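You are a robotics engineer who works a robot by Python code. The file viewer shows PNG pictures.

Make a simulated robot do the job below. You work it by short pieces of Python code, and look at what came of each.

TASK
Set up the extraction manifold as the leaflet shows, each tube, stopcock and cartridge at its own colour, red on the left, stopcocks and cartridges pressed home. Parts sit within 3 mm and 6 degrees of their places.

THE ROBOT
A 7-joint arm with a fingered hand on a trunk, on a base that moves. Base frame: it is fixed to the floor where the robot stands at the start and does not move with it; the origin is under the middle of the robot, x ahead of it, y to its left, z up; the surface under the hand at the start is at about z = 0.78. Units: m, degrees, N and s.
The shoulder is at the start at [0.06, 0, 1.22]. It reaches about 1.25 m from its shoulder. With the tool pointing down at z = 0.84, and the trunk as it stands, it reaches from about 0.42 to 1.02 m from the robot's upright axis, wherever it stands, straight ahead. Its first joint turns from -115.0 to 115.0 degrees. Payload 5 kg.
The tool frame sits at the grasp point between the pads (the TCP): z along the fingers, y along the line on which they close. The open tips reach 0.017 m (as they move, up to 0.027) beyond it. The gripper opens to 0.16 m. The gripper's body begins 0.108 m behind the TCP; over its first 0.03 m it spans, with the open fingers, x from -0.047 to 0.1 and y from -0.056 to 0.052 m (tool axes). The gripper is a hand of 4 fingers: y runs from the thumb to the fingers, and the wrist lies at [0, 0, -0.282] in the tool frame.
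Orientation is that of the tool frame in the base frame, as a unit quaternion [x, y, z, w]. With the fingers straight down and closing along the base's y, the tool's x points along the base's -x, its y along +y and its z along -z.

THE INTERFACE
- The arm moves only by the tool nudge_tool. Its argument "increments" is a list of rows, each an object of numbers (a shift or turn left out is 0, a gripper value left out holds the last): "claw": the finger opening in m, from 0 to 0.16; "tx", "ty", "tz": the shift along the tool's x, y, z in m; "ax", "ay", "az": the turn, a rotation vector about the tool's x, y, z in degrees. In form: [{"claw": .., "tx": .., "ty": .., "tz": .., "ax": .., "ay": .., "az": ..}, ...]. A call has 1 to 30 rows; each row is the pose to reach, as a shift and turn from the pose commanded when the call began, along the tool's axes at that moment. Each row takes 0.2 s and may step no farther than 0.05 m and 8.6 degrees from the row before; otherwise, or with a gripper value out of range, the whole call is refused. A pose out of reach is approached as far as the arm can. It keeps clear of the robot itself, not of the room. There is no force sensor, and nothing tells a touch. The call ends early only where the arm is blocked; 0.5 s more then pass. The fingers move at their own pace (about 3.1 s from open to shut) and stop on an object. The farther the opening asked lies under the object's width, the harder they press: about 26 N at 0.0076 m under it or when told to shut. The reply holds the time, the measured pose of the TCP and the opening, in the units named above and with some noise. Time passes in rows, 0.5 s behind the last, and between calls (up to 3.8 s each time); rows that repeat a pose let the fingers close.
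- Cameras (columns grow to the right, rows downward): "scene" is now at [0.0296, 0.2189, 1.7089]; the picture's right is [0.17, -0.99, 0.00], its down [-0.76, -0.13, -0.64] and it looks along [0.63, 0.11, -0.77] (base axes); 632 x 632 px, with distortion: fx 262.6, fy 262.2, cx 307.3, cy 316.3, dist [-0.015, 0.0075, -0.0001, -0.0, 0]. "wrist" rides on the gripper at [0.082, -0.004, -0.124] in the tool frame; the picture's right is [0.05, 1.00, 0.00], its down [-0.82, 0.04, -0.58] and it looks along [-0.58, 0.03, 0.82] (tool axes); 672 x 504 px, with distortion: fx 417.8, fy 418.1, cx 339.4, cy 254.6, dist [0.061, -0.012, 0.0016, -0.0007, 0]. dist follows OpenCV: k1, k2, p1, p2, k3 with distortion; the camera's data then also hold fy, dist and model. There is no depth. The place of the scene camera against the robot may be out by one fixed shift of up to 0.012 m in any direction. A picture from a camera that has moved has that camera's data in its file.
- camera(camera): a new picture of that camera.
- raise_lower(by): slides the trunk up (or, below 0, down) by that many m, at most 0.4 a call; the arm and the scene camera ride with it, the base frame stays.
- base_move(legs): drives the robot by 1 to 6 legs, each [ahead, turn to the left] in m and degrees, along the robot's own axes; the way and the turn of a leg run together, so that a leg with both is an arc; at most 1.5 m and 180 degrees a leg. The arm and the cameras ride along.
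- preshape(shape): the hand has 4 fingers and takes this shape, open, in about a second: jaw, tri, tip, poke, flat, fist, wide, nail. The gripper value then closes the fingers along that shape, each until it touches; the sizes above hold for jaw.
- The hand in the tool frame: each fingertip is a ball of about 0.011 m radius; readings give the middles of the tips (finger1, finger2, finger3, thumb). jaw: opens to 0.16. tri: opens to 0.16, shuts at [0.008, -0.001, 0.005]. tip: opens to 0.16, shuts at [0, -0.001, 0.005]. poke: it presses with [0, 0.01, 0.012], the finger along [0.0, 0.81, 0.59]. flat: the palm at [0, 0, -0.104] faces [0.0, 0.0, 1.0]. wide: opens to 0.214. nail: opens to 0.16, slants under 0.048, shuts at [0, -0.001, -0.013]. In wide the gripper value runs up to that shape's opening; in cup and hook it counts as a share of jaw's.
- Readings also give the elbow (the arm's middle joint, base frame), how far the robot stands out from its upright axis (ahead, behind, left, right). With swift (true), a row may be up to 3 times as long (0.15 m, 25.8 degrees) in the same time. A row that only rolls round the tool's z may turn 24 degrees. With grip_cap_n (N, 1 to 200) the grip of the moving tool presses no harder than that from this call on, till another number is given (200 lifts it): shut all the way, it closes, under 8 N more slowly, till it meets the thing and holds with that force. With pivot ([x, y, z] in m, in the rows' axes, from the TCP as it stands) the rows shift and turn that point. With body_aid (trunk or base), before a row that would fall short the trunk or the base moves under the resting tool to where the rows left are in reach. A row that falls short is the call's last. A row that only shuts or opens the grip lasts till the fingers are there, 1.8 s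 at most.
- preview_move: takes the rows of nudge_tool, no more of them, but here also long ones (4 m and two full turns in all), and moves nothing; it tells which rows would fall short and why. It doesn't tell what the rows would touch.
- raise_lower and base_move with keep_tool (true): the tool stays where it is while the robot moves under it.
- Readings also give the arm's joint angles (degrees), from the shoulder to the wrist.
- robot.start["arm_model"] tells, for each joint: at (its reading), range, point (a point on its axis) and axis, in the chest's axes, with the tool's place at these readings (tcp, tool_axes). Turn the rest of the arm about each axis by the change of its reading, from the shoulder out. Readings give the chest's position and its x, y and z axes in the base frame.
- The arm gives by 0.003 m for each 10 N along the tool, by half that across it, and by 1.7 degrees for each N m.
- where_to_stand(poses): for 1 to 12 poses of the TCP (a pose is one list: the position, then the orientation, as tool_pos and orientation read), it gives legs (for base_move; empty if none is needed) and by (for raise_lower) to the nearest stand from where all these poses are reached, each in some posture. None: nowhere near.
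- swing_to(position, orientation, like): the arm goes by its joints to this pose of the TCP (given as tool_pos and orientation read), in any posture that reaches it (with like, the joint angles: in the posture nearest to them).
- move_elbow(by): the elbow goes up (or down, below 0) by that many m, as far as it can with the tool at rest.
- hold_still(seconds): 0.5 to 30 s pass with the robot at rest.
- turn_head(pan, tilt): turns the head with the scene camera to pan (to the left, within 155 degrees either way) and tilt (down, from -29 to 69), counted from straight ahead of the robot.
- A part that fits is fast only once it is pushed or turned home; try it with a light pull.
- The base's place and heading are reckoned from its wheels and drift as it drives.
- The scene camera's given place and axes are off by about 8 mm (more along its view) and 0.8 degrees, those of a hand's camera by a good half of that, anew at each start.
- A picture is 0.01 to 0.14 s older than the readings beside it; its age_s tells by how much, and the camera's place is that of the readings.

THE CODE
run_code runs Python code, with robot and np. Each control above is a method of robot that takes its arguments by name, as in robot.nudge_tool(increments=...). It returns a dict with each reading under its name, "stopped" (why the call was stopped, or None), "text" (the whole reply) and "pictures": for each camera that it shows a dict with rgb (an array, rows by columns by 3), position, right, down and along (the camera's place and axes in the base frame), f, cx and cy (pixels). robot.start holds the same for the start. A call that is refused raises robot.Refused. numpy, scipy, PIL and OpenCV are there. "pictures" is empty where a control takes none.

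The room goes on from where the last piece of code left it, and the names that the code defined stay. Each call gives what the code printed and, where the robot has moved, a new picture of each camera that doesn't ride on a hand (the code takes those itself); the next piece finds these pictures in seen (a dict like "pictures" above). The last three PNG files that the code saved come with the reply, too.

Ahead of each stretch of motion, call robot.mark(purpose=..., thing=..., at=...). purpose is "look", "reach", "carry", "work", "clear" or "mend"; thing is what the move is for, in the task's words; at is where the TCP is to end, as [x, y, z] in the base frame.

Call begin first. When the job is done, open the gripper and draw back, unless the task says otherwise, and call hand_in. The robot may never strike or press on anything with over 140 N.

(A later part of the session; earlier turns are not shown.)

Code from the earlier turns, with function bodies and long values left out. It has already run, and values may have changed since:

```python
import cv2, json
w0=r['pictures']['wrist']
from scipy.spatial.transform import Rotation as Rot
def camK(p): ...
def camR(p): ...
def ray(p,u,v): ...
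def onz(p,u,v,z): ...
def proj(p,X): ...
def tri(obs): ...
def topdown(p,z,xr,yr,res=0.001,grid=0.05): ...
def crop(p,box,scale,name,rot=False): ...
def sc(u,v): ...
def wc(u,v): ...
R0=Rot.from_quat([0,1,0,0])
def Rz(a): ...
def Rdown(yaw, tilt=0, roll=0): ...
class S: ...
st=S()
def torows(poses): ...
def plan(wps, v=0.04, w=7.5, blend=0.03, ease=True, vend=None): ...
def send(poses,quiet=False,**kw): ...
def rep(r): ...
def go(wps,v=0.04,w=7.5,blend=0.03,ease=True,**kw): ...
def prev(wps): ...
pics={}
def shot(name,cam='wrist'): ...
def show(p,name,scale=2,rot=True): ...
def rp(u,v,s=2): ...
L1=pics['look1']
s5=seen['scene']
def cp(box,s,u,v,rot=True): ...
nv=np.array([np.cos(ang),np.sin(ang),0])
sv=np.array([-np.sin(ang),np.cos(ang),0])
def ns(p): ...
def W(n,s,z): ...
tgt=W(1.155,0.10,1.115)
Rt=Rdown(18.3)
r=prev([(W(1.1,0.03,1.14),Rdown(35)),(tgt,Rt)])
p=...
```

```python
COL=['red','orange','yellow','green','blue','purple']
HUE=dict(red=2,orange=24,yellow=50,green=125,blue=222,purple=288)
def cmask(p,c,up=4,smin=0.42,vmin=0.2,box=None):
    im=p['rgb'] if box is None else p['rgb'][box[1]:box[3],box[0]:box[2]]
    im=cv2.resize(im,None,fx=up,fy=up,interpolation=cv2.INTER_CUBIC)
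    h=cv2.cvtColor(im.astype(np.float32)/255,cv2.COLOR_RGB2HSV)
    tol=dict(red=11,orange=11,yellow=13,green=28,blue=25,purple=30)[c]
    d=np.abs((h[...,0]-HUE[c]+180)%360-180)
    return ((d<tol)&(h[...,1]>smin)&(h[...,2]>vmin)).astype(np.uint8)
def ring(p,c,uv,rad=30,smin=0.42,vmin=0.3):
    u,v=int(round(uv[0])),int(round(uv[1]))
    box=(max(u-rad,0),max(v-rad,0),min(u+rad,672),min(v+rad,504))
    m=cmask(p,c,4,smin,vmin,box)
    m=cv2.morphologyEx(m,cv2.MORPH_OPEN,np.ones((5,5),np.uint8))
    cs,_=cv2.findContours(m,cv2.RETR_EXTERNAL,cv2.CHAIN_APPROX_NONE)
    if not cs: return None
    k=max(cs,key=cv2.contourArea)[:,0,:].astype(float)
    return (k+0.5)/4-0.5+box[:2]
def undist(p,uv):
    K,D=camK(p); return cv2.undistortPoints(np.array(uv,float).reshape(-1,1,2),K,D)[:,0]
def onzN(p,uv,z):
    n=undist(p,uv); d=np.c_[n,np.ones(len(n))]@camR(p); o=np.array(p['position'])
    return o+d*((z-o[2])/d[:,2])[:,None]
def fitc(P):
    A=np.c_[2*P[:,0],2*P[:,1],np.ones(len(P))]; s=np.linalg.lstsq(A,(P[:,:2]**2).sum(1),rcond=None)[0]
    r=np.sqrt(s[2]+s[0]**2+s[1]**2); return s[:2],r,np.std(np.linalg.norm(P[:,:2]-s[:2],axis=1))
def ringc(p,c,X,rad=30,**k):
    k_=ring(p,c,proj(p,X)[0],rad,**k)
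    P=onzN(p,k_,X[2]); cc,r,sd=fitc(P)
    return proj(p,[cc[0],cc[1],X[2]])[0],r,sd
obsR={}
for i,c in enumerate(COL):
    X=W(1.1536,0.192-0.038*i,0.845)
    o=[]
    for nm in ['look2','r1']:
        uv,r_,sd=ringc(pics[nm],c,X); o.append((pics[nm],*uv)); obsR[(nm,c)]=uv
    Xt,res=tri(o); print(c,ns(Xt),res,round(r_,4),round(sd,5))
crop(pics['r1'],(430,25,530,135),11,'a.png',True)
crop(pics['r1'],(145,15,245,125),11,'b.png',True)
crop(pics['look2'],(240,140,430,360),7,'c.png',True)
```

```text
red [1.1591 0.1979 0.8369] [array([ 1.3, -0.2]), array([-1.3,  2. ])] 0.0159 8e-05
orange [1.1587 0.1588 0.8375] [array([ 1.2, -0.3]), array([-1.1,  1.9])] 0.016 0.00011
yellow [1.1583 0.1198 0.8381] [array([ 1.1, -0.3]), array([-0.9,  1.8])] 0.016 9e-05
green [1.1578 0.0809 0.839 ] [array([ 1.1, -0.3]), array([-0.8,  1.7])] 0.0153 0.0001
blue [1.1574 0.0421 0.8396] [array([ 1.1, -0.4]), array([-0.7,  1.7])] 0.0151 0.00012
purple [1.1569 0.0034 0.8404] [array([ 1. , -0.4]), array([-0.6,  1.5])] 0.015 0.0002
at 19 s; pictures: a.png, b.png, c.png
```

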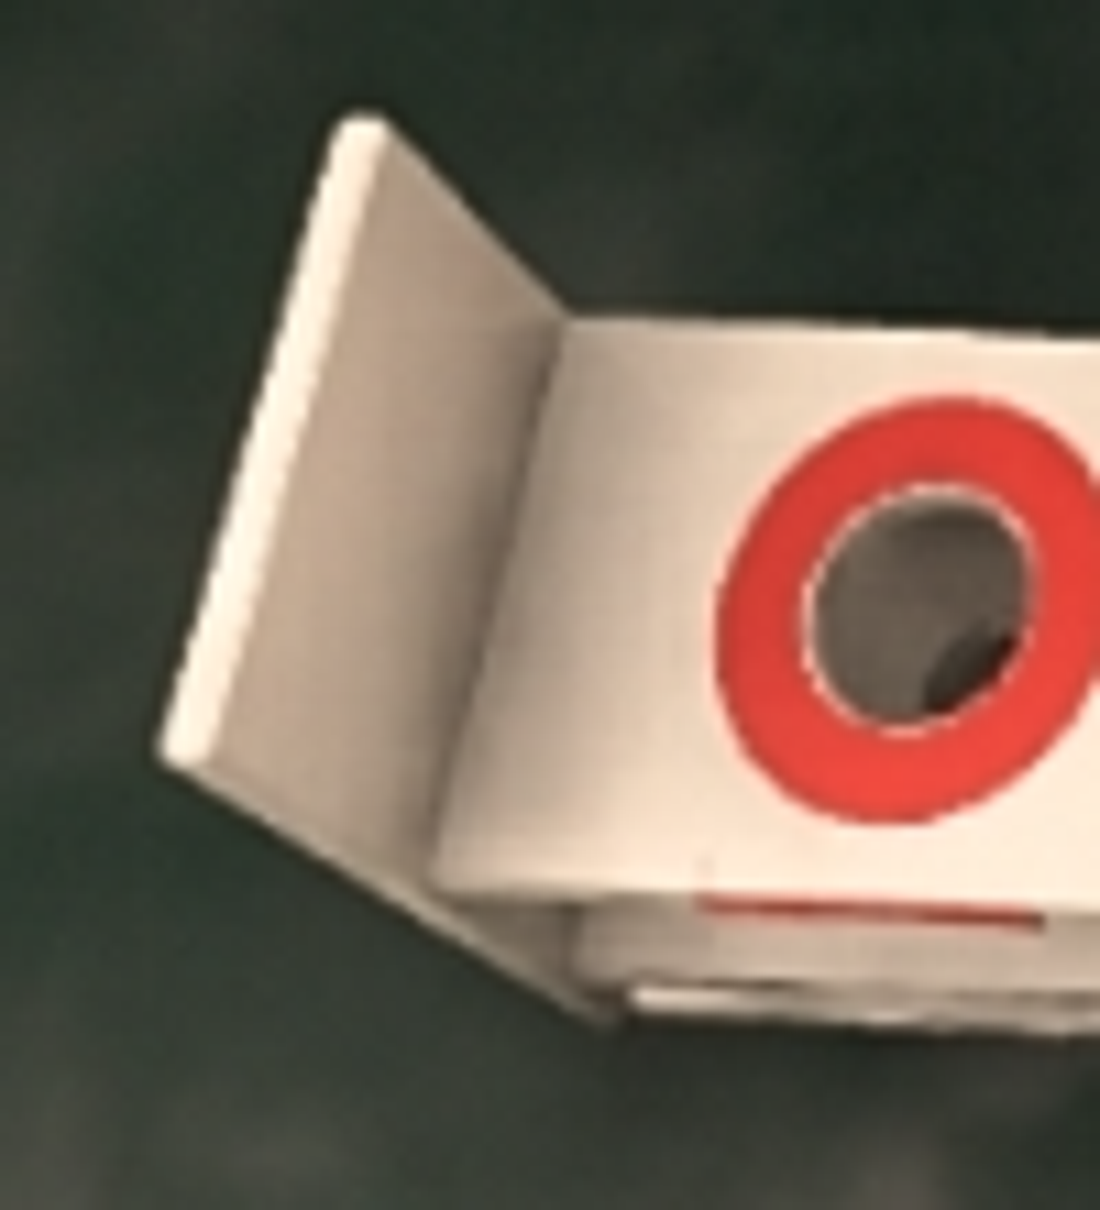

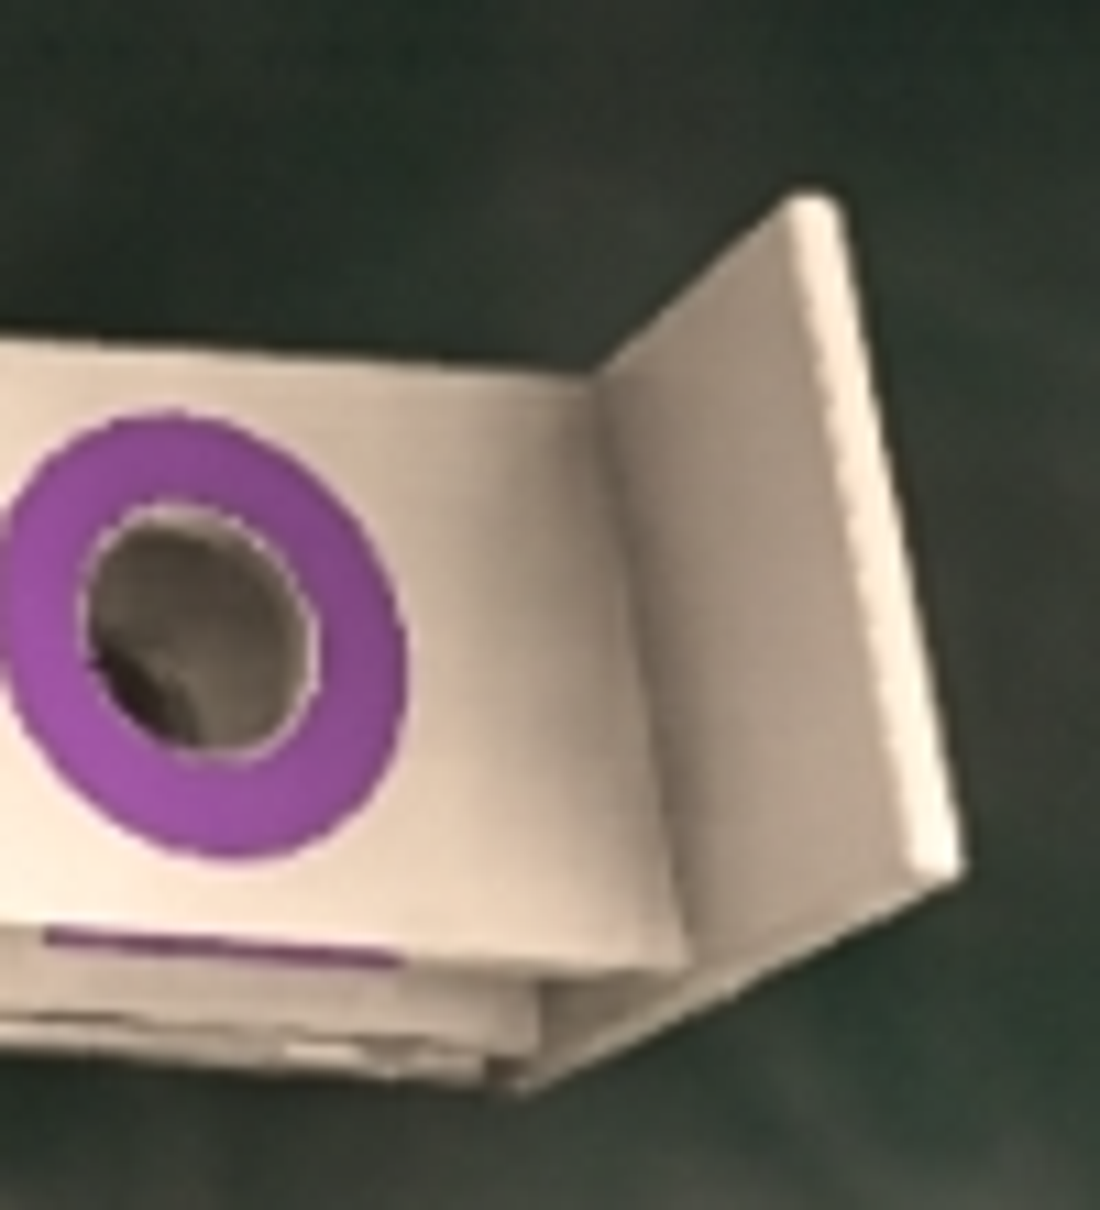

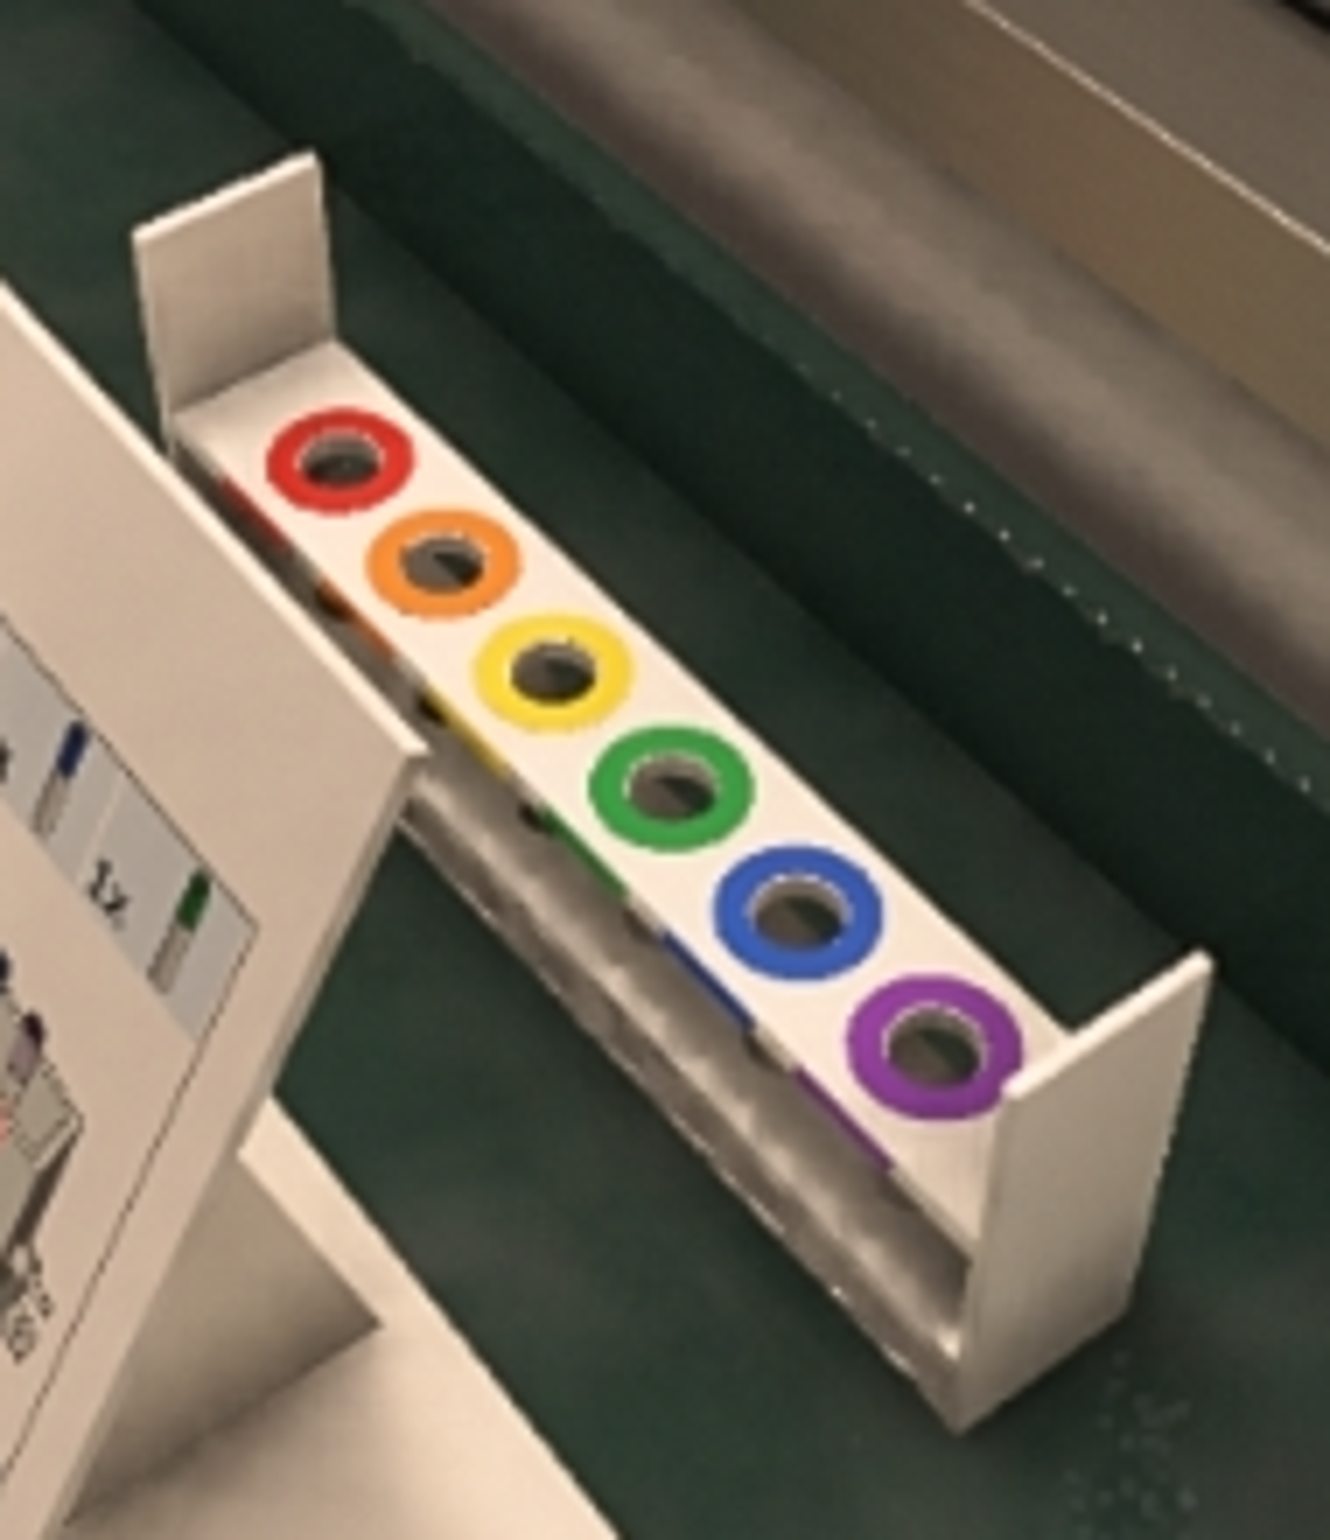

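```python
from scipy.optimize import least_squares
w0=dict(w0); w0['tool_pos']=robot.start['tool_pos']; w0['orientation']=robot.start['orientation']; pics['w0']=w0
for nm in ['w0','look1','look2','r1']:
    p=pics[nm]; R=Rot.from_quat(p['orientation'])
    print(nm,np.round(R.inv().apply(np.array(p['position'])-p['tool_pos']),4),np.round(R.inv().apply(camR(p)),4).tolist())
def corr(p,d,e=None):
    q=dict(p); Rc=camR(p).T
    pos=np.array(p['position'])+Rc@d[:3]; Rn=Rc@Rot.from_rotvec(d[3:6]).as_matrix()
    if e is not None:
        pos=pos+e[:3]; Rn=Rot.from_rotvec(e[3:6]).as_matrix()@Rn
    q['position']=pos; q['right'],q['down'],q['along']=Rn.T; return q
Ba=(430,25,530,135);Bb=(145,15,245,125);Bc=(240,140,430,360)
# model points (n,s,z) as function of dims
def rackpts(x):
    n0,s0_,yw,pitch,zr,Lo,th,wd,zt,zb,wp=x
    P={}
    for i,c in enumerate(COL): P[c]=(0,(2.5-i)*pitch,zr)
    for e,sg in (('L',1),('R',-1)):
        for f,sn in (('f',-1),('b',1)):
            P['to'+e+f]=(sn*wd/2,sg*Lo/2,zt); P['ti'+e+f]=(sn*wd/2,sg*(Lo/2-th),zt)
            P['bo'+e+f]=(sn*wd/2,sg*Lo/2,zb); P['pi'+e+f]=(sn*wp/2,sg*(Lo/2-th),zr)
    c_,s_=np.cos(yw),np.sin(yw)
    return {k:W(n0+c_*a-s_*b,s0_+s_*a+c_*b,z) for k,(a,b,z) in P.items()}
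O=[(nm,c,obsR[(nm,c)],0.15) for nm in ['look2','r1'] for c in COL]
O+=[('r1',k,cp(Ba,11,u,v),0.5) for k,u,v in [('toLb',342,112),('tiLb',390,116),('toLf',157,758),('tiLf',207,768),('piLb',566,316),('piLf',435,880)]]
O+=[('r1',k,cp(Bb,11,u,v),0.5) for k,u,v in [('toRb',834,192),('tiRb',787,193),('toRf',966,875),('tiRf',915,875),('piRb',595,375),('piRf',685,957)]]
O+=[('look2',k,cp(Bc,7,u,v),0.6) for k,u,v in [('toLb',310,149),('tiLb',321,157),('toLf',131,231),('tiLf',141,241),('toRb',1216,964),('tiRb',1203,951),('toRf',1017,1102),('tiRf',1003,1087),('boRf',962,1438),('boRb',1130,1305),('piLb',336,339),('piLf',170,418)]]
def res(x):
    P=rackpts(x[6:17]); out=[]
    C={nm:corr(pics[nm],x[:6],x[17+6*i:23+6*i]) for i,nm in enumerate(['look2','r1'])}
    for nm,k,uv,sg in O: out+=list((proj(C[nm],P[k])[0]-uv)/sg)
    out+=list(x[:3]/0.003)+list(x[3:6]/np.radians(0.35))+[(x[15]-0.78)/0.004]
    for i in range(2): out+=list(x[17+6*i:20+6*i]/0.0004)+list(x[20+6*i:23+6*i]/np.radians(0.07))
    return np.array(out)
x0=np.r_[np.zeros(6),1.157,0.1,0,0.038,0.84,0.265,0.003,0.044,0.887,0.78,0.042,np.zeros(12)]
sol=least_squares(res,x0,x_scale=1e-3)
sd=np.sqrt(np.diag(np.linalg.inv(sol.jac.T@sol.jac)))
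print('cam',np.round(sol.x[:3]*1000,1),np.round(np.degrees(sol.x[3:6]),2),np.round(sd[:3]*1000,1),np.round(np.degrees(sd[3:6]),2))
for n,v,s_ in zip('n0 s0 yaw pitch zr Lo th wd zt zb wp'.split(),sol.x[6:17],sd[6:17]): print(n,round(v,4),round(s_,4))
print(np.round(sol.fun,1))
```

```text
w0 [ 0.0814 -0.0032 -0.1251] [[0.0525, 0.9986, 0.0003], [-0.8148, 0.0431, -0.5781], [-0.5773, 0.0301, 0.816]]
look1 [ 0.0818 -0.0057 -0.1229] [[0.0525, 0.9986, 0.0009], [-0.8159, 0.0434, -0.5766], [-0.5758, 0.0296, 0.817]]
look2 [ 0.0827 -0.0048 -0.122 ] [[0.0515, 0.9987, -0.0], [-0.8154, 0.042, -0.5774], [-0.5767, 0.0298, 0.8164]]
r1 [ 0.0817 -0.0027 -0.1244] [[0.0514, 0.9987, 0.0011], [-0.8159, 0.0426, -0.5767], [-0.5759, 0.0288, 0.817]]
cam [0.4 0.6 1.9] [-0.32  0.18  0.13] [2.3 2.1 2.8] [0.11 0.2  0.26]
n0 1.1589 0.0018
s0 0.1029 0.0022
yaw -0.0061 0.0052
pitch 0.0384 0.0003
zr 0.843 0.0029
Lo 0.2682 0.0019
th 0.0039 0.0002
wd 0.0443 0.0004
zt 0.8906 0.0027
zb 0.7822 0.003
wp 0.0418 0.0005
[ 0.2  0.   0.4  0.2  0.2  0.4 -0.2 -0.2 -0.5 -0.5 -1.4 -0.8 -1.1 -0.1
 -0.3 -0.3  0.2 -0.6  0.   0.1 -0.   0.2  0.3  0.5  0.4 -0.2 -0.3  0.1
  0.2 -0.2 -0.9  1.3  0.7 -0.2  2.2  1.  -0.1 -0.1  1.3  0.7 -0.2 -0.5
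  1.4  0.3 -0.7 -0.6 -1.4 -1.5 -0.1 -0.3  0.1 -0.6  0.6  0.   0.6  0.1
 -0.3  0.3  0.7  0.8  0.4  0.7  1.   1.   1.6  0.7  0.1 -0.6  1.   0.7
 -0.1  1.3  0.1  0.2  0.6 -0.9  0.5  0.4  0.5 -0.  -0.   0.6  0.7 -0.
  0.5  0.   0.  -0.6 -0.3  0.4 -0.5]
at 19 s; pictures: none, as the robot has not moved
```

```python
dcam=sol.x[:6].copy(); rackx=sol.x[6:17].copy()
print(ns(onz(corr(pics['look2'],dcam),*cp(Bc,7,428,750),1.044)),ns(onz(corr(pics['look2'],dcam),*rp(232,96),1.044)))
r=robot.preshape(shape='wide'); st.last=r
print(r['text'])
p=shot('r1w'); show(p,'a.png')
print(p['position'],pics['r1']['position'])
```

```text
[ 1.0329 -0.0302  1.044 ] [1.0419 0.3703 1.044 ]
t: 19.8
tool_pos: [1.0637, 0.4578, 1.1129]
orientation: [-0.157, 0.988, 0.002, -0.001]
width: 0.2126
shape: wide
fingertips: [[0.0301, 0.1172, -0.0109], [-0.0001, 0.1172, -0.0112], [-0.0303, 0.117, -0.0108], [-0.0001, -0.118, -0.015]]
joint angles: [-6.2, 56.4, 8.2, 47.3, -6.8, 76.7, -78.2]
elbow: [0.6635, 0.2309, 1.4599]
trunk travel left (down, up): [-0.575, 0.415]
robot x, y, heading: [0.2052, 0.0339, 17.5]
stands out: [0.996, 0.31, 0.368, 0.35]
chest position: [0.2073, 0.0336, 1.2201]
chest axes: [[0.9536, 0.3011, -0.0002], [-0.3011, 0.9536, -0.0002], [0.0001, 0.0002, 1.0]]
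head pan, tilt: [25.1, 40.1]
[0.9881 0.4297 1.2377] [0.9879 0.4292 1.238 ]
at 20 s; pictures: scene, a.png
```

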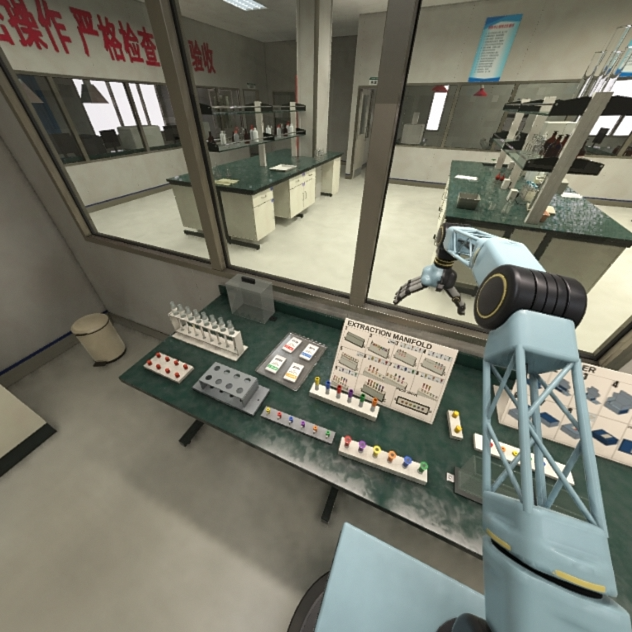

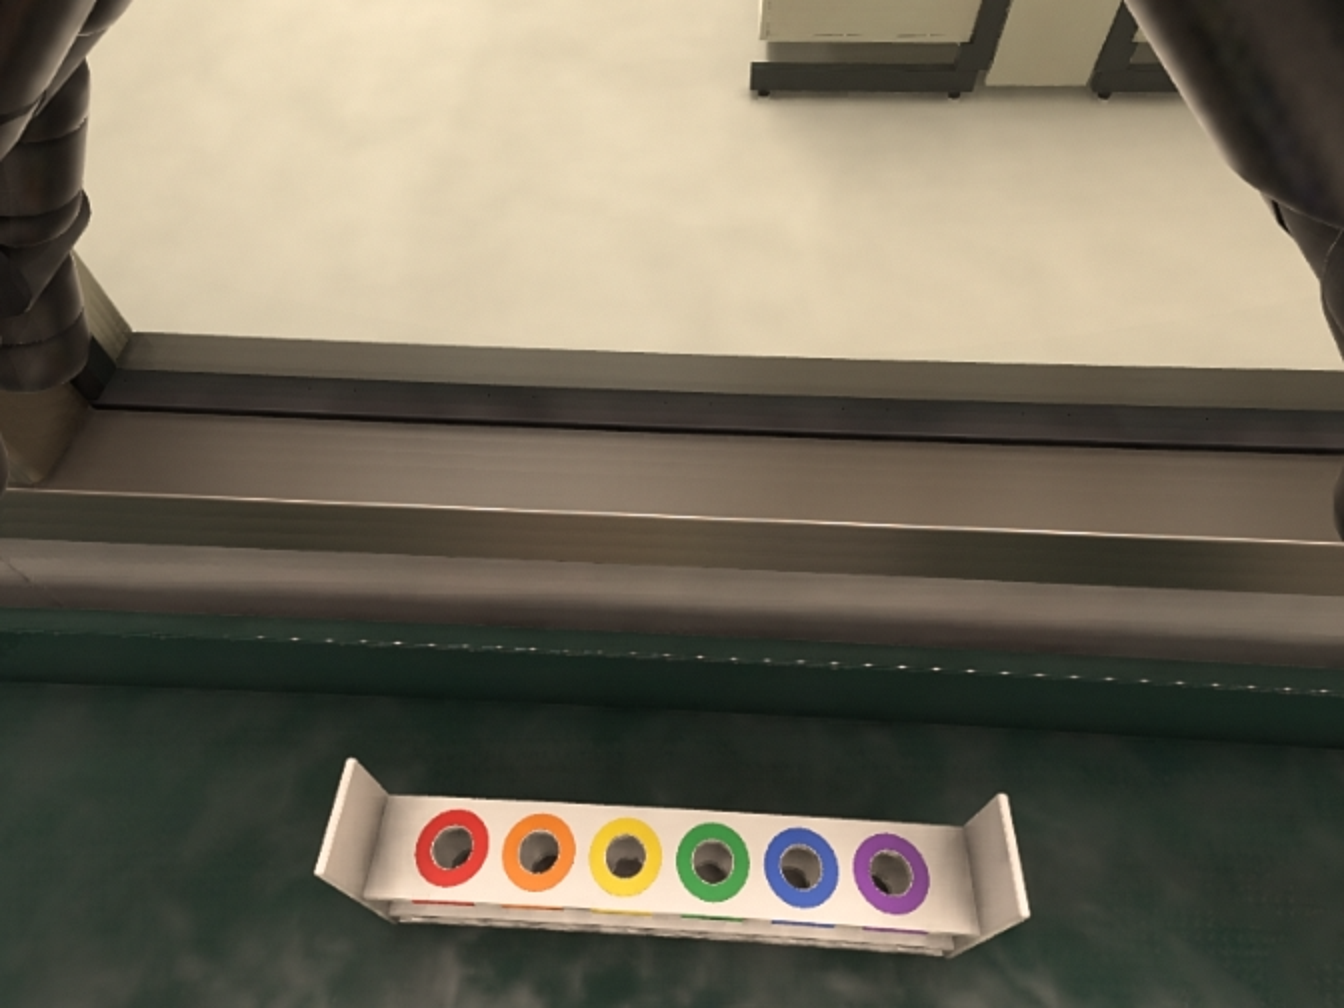

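```python
def torows(poses):
    rows=[]
    for p,R,c in poses:
        t=st.R.inv().apply(np.array(p)-st.p); a=(st.R.inv()*R).as_rotvec(degrees=True)
        d=dict(tx=float(t[0]),ty=float(t[1]),tz=float(t[2]),ax=float(a[0]),ay=float(a[1]),az=float(a[2]))
        if c is not None: d['claw']=float(max(c,0))
        rows.append(d)
    return rows
st.claw=0.214
fA=np.array([0.030,0.1175,-0.011]); tA=np.array([0,-0.1185,-0.015])
yawR=18.3+np.degrees(rackx[2])
for rl in (-1.5,1.5):
    Rg=Rdown(yawR-7.25,0,rl); print(rl,ns(Rg.apply(fA)),ns(Rg.apply(tA)))
Rg=Rdown(yawR-7.25,0,1.5)
mid=(fA+tA)/2+np.array([0,-0.001,0])
tgt=W(rackx[0],rackx[1],0.975)-Rg.apply(mid)
print(ns(tgt))
go([(tgt,Rg,0.198)],v=0.03)
p=shot('r2'); show(p,'a.png'); print(st.last['fingertips'])
```

```text
-1.5 [-0.0142  0.1207  0.0079] [-0.0156 -0.117   0.0181]
1.5 [-0.0142  0.1201  0.0141] [-0.0157 -0.1178  0.0119]
[1.174  0.1027 0.962 ]
t 21.8 pos [1.0794, 0.467, 0.9608] err mm [-3.   0.9 -1.2] deg [ 0.12 -0.13  0.09] w 0.1967 j [-6.1, 65.8, 7.4, 47.8, -5.7, 66.2, -71.8]
[[0.0302, 0.1098, -0.0065], [0.0, 0.1101, -0.0055], [-0.0298, 0.1117, -0.0063], [-0.0002, -0.1101, -0.0081]]
at 22 s; pictures: scene, a.png
```

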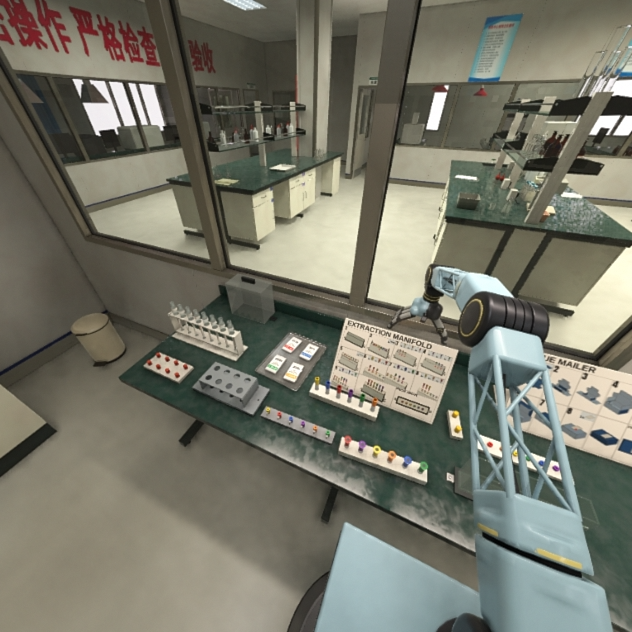

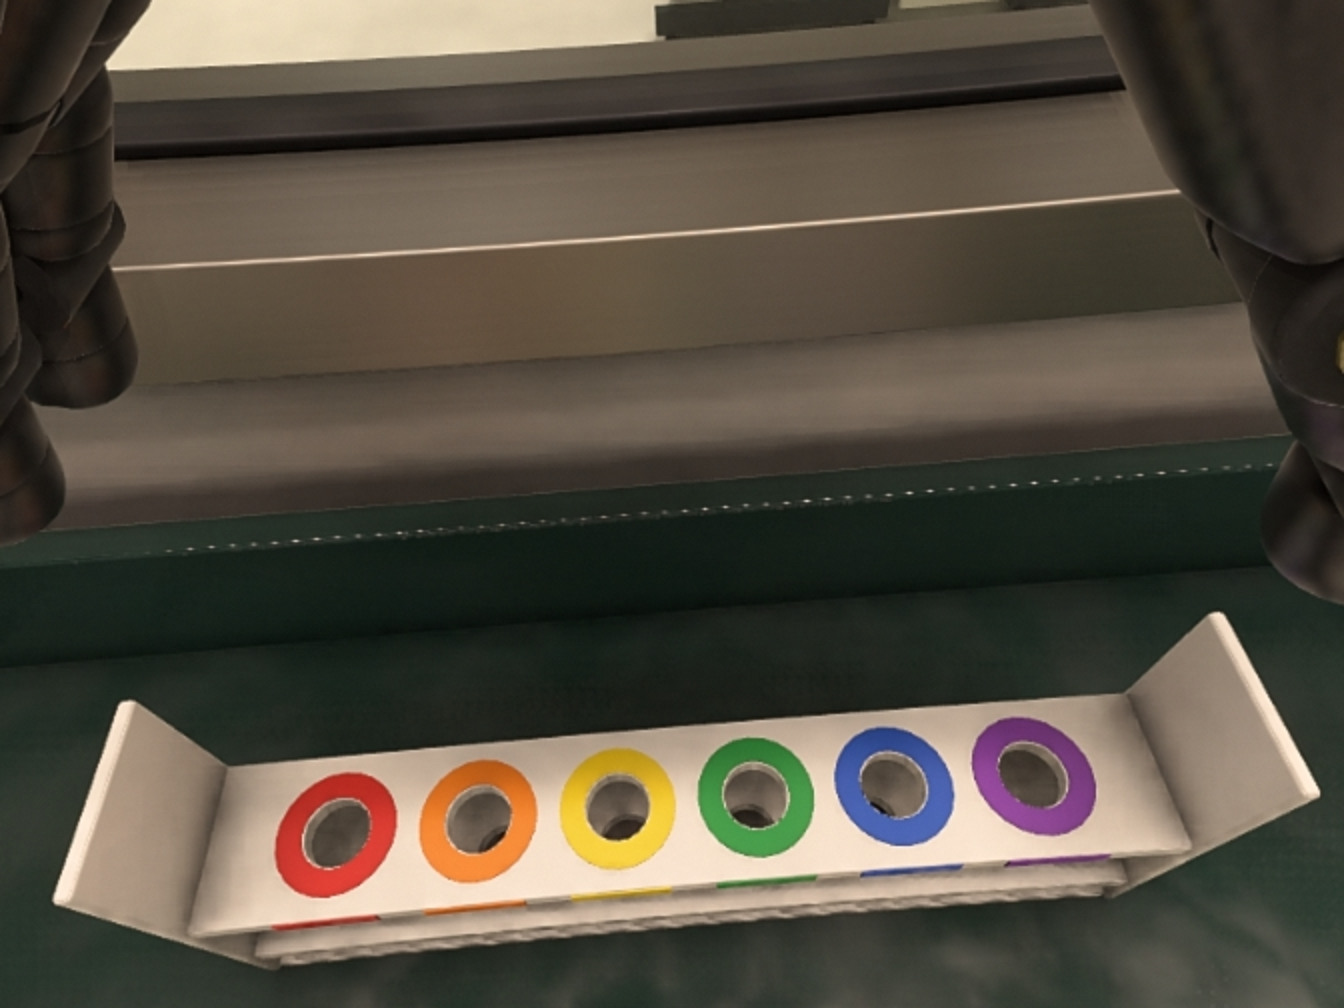

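```python
CO=np.array([0.082,-0.004,-0.124])
for nm in ['look1','look2','r1','r1w','r2']:
    p=pics[nm]; cp_,cR=p['cmd']; R=Rot.from_quat(p['orientation'])
    print(nm,'cam-derived tcp - cmd',np.round((np.array(p['position'])-R.apply(CO)-cp_)*1000,1),'read - cmd',np.round((np.array(p['tool_pos'])-cp_)*1000,1))
P=rackpts(rackx)
for nm in ['r1w','r2']:
    q=corr(pics[nm],dcam)
    for c in COL:
        uv,r_,sd=ringc(q,c,P[c],rad=40); obsR[(nm,c)]=uv; print(nm,c,np.round(uv-proj(q,P[c])[0],2),round(r_,4),round(sd,5))
Bd=(540,10,660,165);Be=(0,45,125,210)
crop(pics['r2'],Bd,9,'a.png',True); crop(pics['r2'],Be,9,'b.png',True)
```

```text
look1 cam-derived tcp - cmd [ 0.4 -1.6 -1.7] read - cmd [-1.3 -1.3 -0.6]
look2 cam-derived tcp - cmd [ 0.6 -0.8 -2.1] read - cmd [0. 0. 0.]
r1 cam-derived tcp - cmd [-1.1  1.2 -1.3] read - cmd [-1.  -0.1 -1.7]
r1w cam-derived tcp - cmd [-0.7  1.8 -1.4] read - cmd [-1.5  0.2 -2.1]
r2 cam-derived tcp - cmd [-1.   0.  -1.2] read - cmd [-3.   0.9 -1.2]
r1w red [-0.22  2.63] 0.016 9e-05
r1w orange [-0.17  2.61] 0.0161 9e-05
r1w yellow [-0.05  2.6 ] 0.0161 8e-05
r1w green [0.12 2.44] 0.0153 0.00013
r1w blue [0.2 2.4] 0.0152 0.00011
r1w purple [0.38 2.36] 0.0151 0.00019
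r2 red [0.22 3.22] 0.0162 7e-05
r2 orange [-0.06  3.23] 0.0163 7e-05
r2 yellow [-0.33  3.2 ] 0.0163 7e-05
r2 green [-0.64  2.94] 0.0158 8e-05
r2 blue [-0.94  2.88] 0.0157 8e-05
r2 purple [-1.3   2.84] 0.0157 0.0001
at 22 s; pictures: a.png, b.png
```

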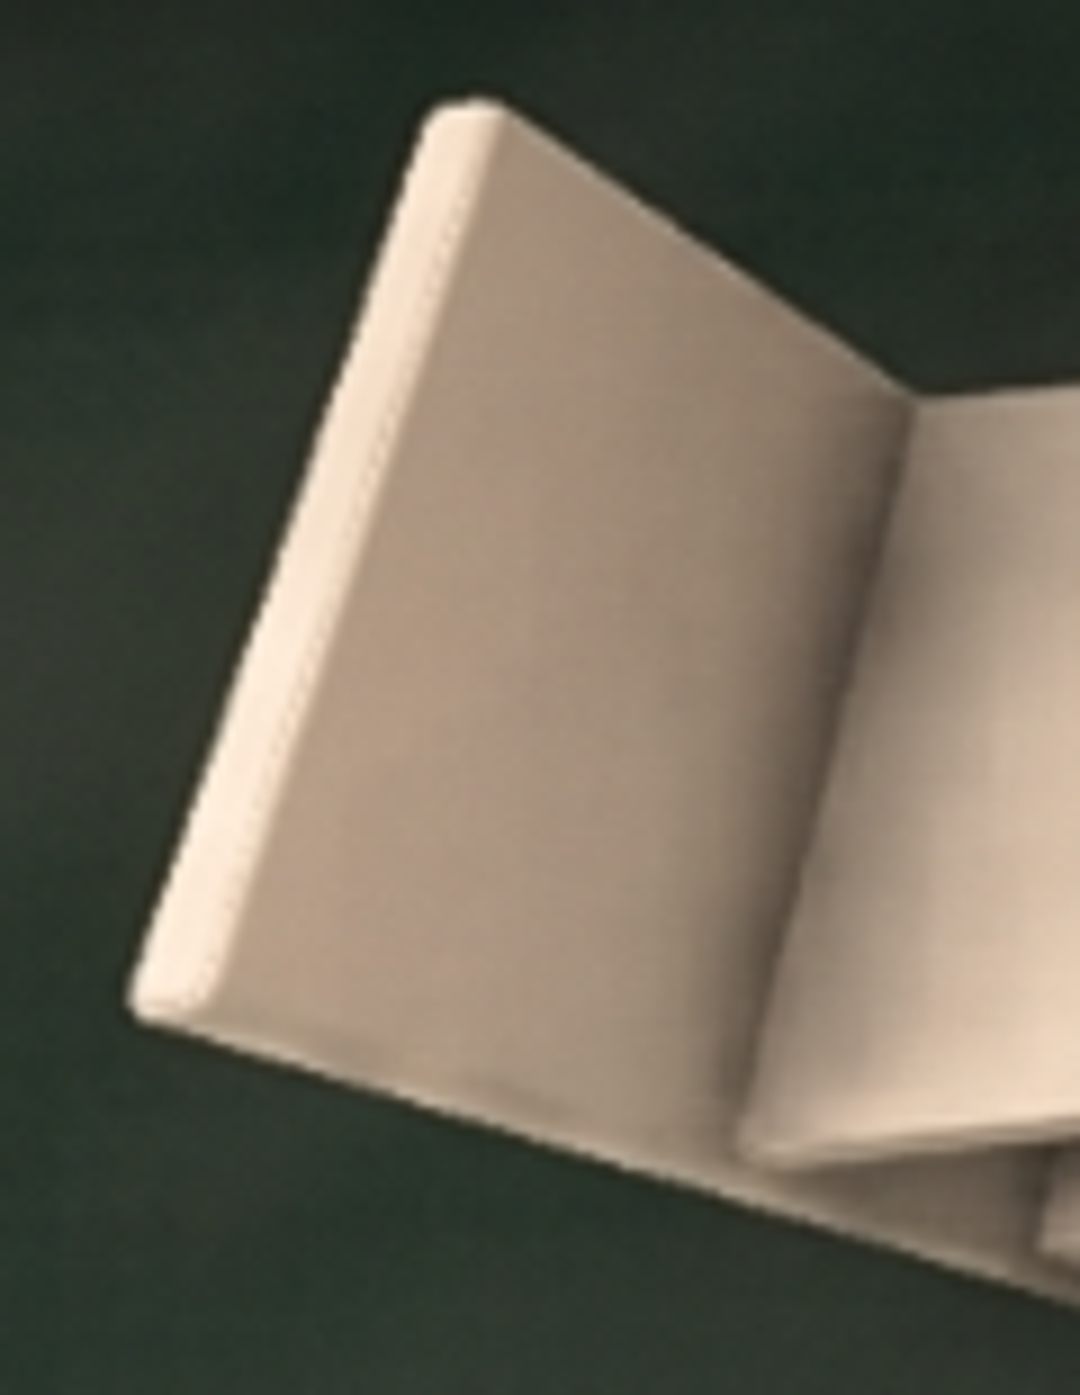

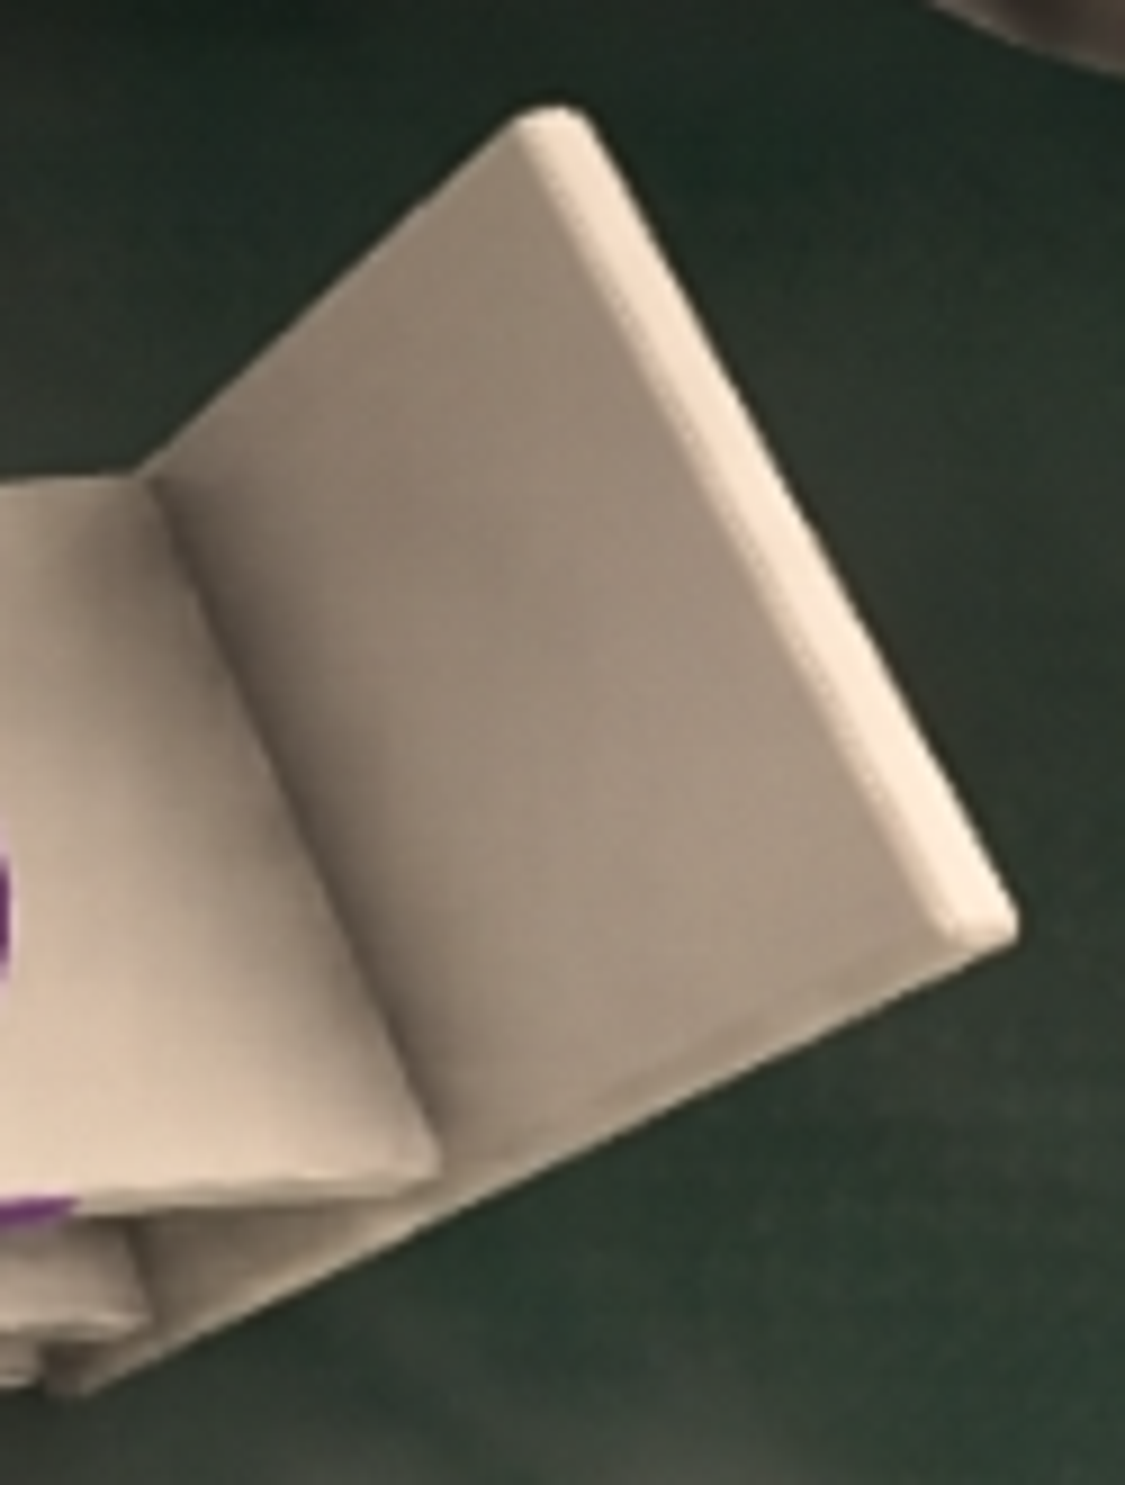

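```python
for c in COL: print(c,np.round(obsR[('r1w',c)]-obsR[('r1',c)],2),end=' ')
print()
print('rot diff',np.degrees(Rot.from_matrix(camR(pics['r1w']).T@camR(pics['r1'])).as_rotvec()))
for nm in ['look1','look2','r1','r1w','r2']:
    p=pics[nm]; Rn=camR(w0).T
    Rc=p['cmd'][1]*R0.inv()*Rot.from_matrix(Rn)
    print(nm,np.round(np.degrees((Rot.from_matrix(camR(p).T)*Rc.inv()).as_rotvec()),2), np.round(np.degrees((Rot.from_quat(p['orientation'])*p['cmd'][1].inv()).as_rotvec()),2))
O2=[o for o in O]+[(nm,c,obsR[(nm,c)],0.15) for nm in ['r1w','r2'] for c in COL]
O2+=[('r2',k,cp(Bd,9,u,v),0.5) for k,u,v in [('toLb',430,101),('tiLb',505,98),('toLf',124,1010),('tiLf',208,1012),('piLb',915,400),('piLf',738,1148)]]
O2+=[('r2',k,cp(Be,9,u,v),0.5) for k,u,v in [('toRb',582,102),('tiRb',511,113),('toRf',1026,932),('tiRf',946,942),('piRb',143,474),('piRf',438,1158)]]
VN=['look2','r1','r1w','r2']
def res(x):
    P=rackpts(x[6:17]); out=[]
    C={nm:corr(pics[nm],x[:6],x[17+6*i:23+6*i]) for i,nm in enumerate(VN)}
    for nm,k,uv,sg in O2: out+=list((proj(C[nm],P[k])[0]-uv)/sg)
    out+=list(x[:3]/0.003)+list(x[3:6]/np.radians(0.35))+[(x[15]-0.78)/0.004]
    for i in range(len(VN)): out+=list(x[17+6*i:20+6*i]/0.0007)+list(x[20+6*i:23+6*i]/np.radians(0.15))
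    return np.array(out)
x0=np.r_[dcam,rackx,np.zeros(6*len(VN))]
sol=least_squares(res,x0,x_scale=1e-3)
sd=np.sqrt(np.diag(np.linalg.inv(sol.jac.T@sol.jac)))
print('cam',np.round(sol.x[:3]*1000,1),np.round(np.degrees(sol.x[3:6]),2),np.round(sd[:3]*1000,1),np.round(np.degrees(sd[3:6]),2))
for n,v,s_ in zip('n0 s0 yaw pitch zr Lo th wd zt zb wp'.split(),sol.x[6:17],sd[6:17]): print(n,round(v,4),round(s_,4))
print(np.round(sol.fun,1))
```

```text
red [-0.61  0.4 ] orange [-0.53  0.31] yellow [-0.45  0.2 ] green [-0.41  0.11] blue [-0.46  0.02] purple [-0.37 -0.04] 
rot diff [ 0.05215031 -0.17356879  0.00941876]
look1 [ 0.03  0.16 -0.04] [ 0.14  0.15 -0.04]
look2 [-0.03  0.04 -0.06] [0. 0. 0.]
r1 [ 0.11  0.34 -0.3 ] [ 0.19  0.26 -0.24]
r1w [ 0.17  0.17 -0.29] [ 0.21  0.15 -0.24]
r2 [ 0.1   0.06 -0.02] [ 0.12 -0.13  0.09]
cam [-1.6  1.   3.4] [-0.11  0.14  0.09] [1.9 2.1 2.4] [0.11 0.19 0.25]
n0 1.159 0.0019
s0 0.1003 0.0018
yaw -0.0064 0.0053
pitch 0.0381 0.0002
zr 0.8447 0.0026
Lo 0.2657 0.0012
th 0.0038 0.0001
wd 0.0436 0.0002
zt 0.8923 0.0025
zb 0.7837 0.0027
wp 0.0413 0.0003
[ 0.1  0.2  0.3  0.3  0.1  0.3 -0.3 -0.4 -0.5 -0.7 -1.4 -1.2 -0.2 -0.1
  0.1 -0.3  0.2 -0.6 -0.2  0.1 -0.5  0.2 -0.4  0.5  0.4 -0.6 -0.2 -0.2
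 -0.1  0.2 -1.1  1.6  0.4 -0.3  1.7  1.1 -0.1 -0.6  1.3  0.2  0.1 -0.
  1.6  0.8 -0.2 -0.7 -0.8 -1.3 -0.  -0.2  0.2 -0.5  0.2  0.3  0.3  0.4
  0.3  0.7  1.2  1.1  0.5  1.3  1.1  1.5  1.8  0.8  0.7 -0.7  0.8  0.6
 -0.4  1.1 -0.1  0.2  0.2 -0.1  0.2 -0.4 -0.2  0.2  0.1  0.1 -0.2  0.1
 -0.4  0.2 -0.3 -0.4 -0.3 -0.8  0.1  0.5  0.3  0.4  0.9  0.3 -0.2 -0.2
 -0.3  0.7  0.3 -1.4 -0.4  1.1  0.3 -0.3  1.5  0.9  0.2 -0.6  0.5  0.7
 -0.8 -0.9 -0.   0.1 -0.3  0.3 -1.2 -0.7 -0.5  0.3  1.1 -0.3  0.4  0.3
  0.9 -0.1  0.2  0.7  1.3  0.3  0.1  0.9  0.3 -0.5 -0.1 -0.2 -0.5 -0.4
 -0.3  0.3 -0.5  0.5  0.3 -0.3 -0.2 -0.7 -0.2  0.4  0.2]
at 22 s; pictures: none, as the robot has not moved
```

```python
dcam=sol.x[:6].copy(); rackx=sol.x[6:17].copy()
e=sol.x[17+18:17+24]
q=corr(pics['r2'],np.zeros(6),e)
RCT=np.mean([Rot.from_quat(pics[nm]['orientation']).inv().apply(camR(pics[nm])) for nm in ['w0','look1','look2','r1','r1w','r2']],0)
U,S_,Vt=np.linalg.svd(RCT); RCT=U@Vt; print(RCT)
def toolpose(q):
    R=Rot.from_matrix(camR(q).T@RCT); return np.array(q['position'])-R.apply(CO),R
tp,tR=toolpose(q); print('true - cmd',np.round((tp-st.p)*1000,1),np.degrees((tR*st.R.inv()).as_rotvec()))
off=tp-st.p
tgt=W(rackx[0],rackx[1],0.8815)-Rg.apply(mid)-off
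print(ns(tgt))
robot.mark(purpose='reach',thing='tube rack',at=list(tgt))
go([(tgt,Rg,0.198)],v=0.025)
p=shot('r3'); show(p,'a.png')
r=send([(tgt,Rg,0.214)]*2); print(r['fingertips'])
p=shot('r4'); show(p,'b.png')
```

```text
[[ 5.16668039e-02  9.98664250e-01  5.07483768e-04]
 [-8.15654832e-01  4.24918428e-02 -5.76976290e-01]
 [-5.76227158e-01  2.93965892e-02  8.16760738e-01]]
true - cmd [-1.6 -0.2 -1.9] [0.10294484 0.04274465 0.04833505]
[1.1757 0.0999 0.8704]
t 23.3 pos [1.0844, 0.4668, 0.8685] err mm [-0.5  2.8 -1.9] deg [ 0.11 -0.02  0.09] w 0.1989 j [-6.2, 72.6, 7.3, 45.7, -6.2, 61.5, -72.0]
t 24.6 pos [1.0842, 0.4668, 0.8683] err mm [-0.7  2.8 -2.1] deg [0.46 0.02 0.09] w 0.2133 j [-6.0, 72.5, 7.5, 45.9, -6.0, 61.3, -72.1]
[[0.0303, 0.1148, -0.0095], [0.0004, 0.1185, -0.0113], [-0.03, 0.1193, -0.0113], [0.0, -0.1173, -0.0139]]
at 25 s; pictures: scene, a.png, b.png
```

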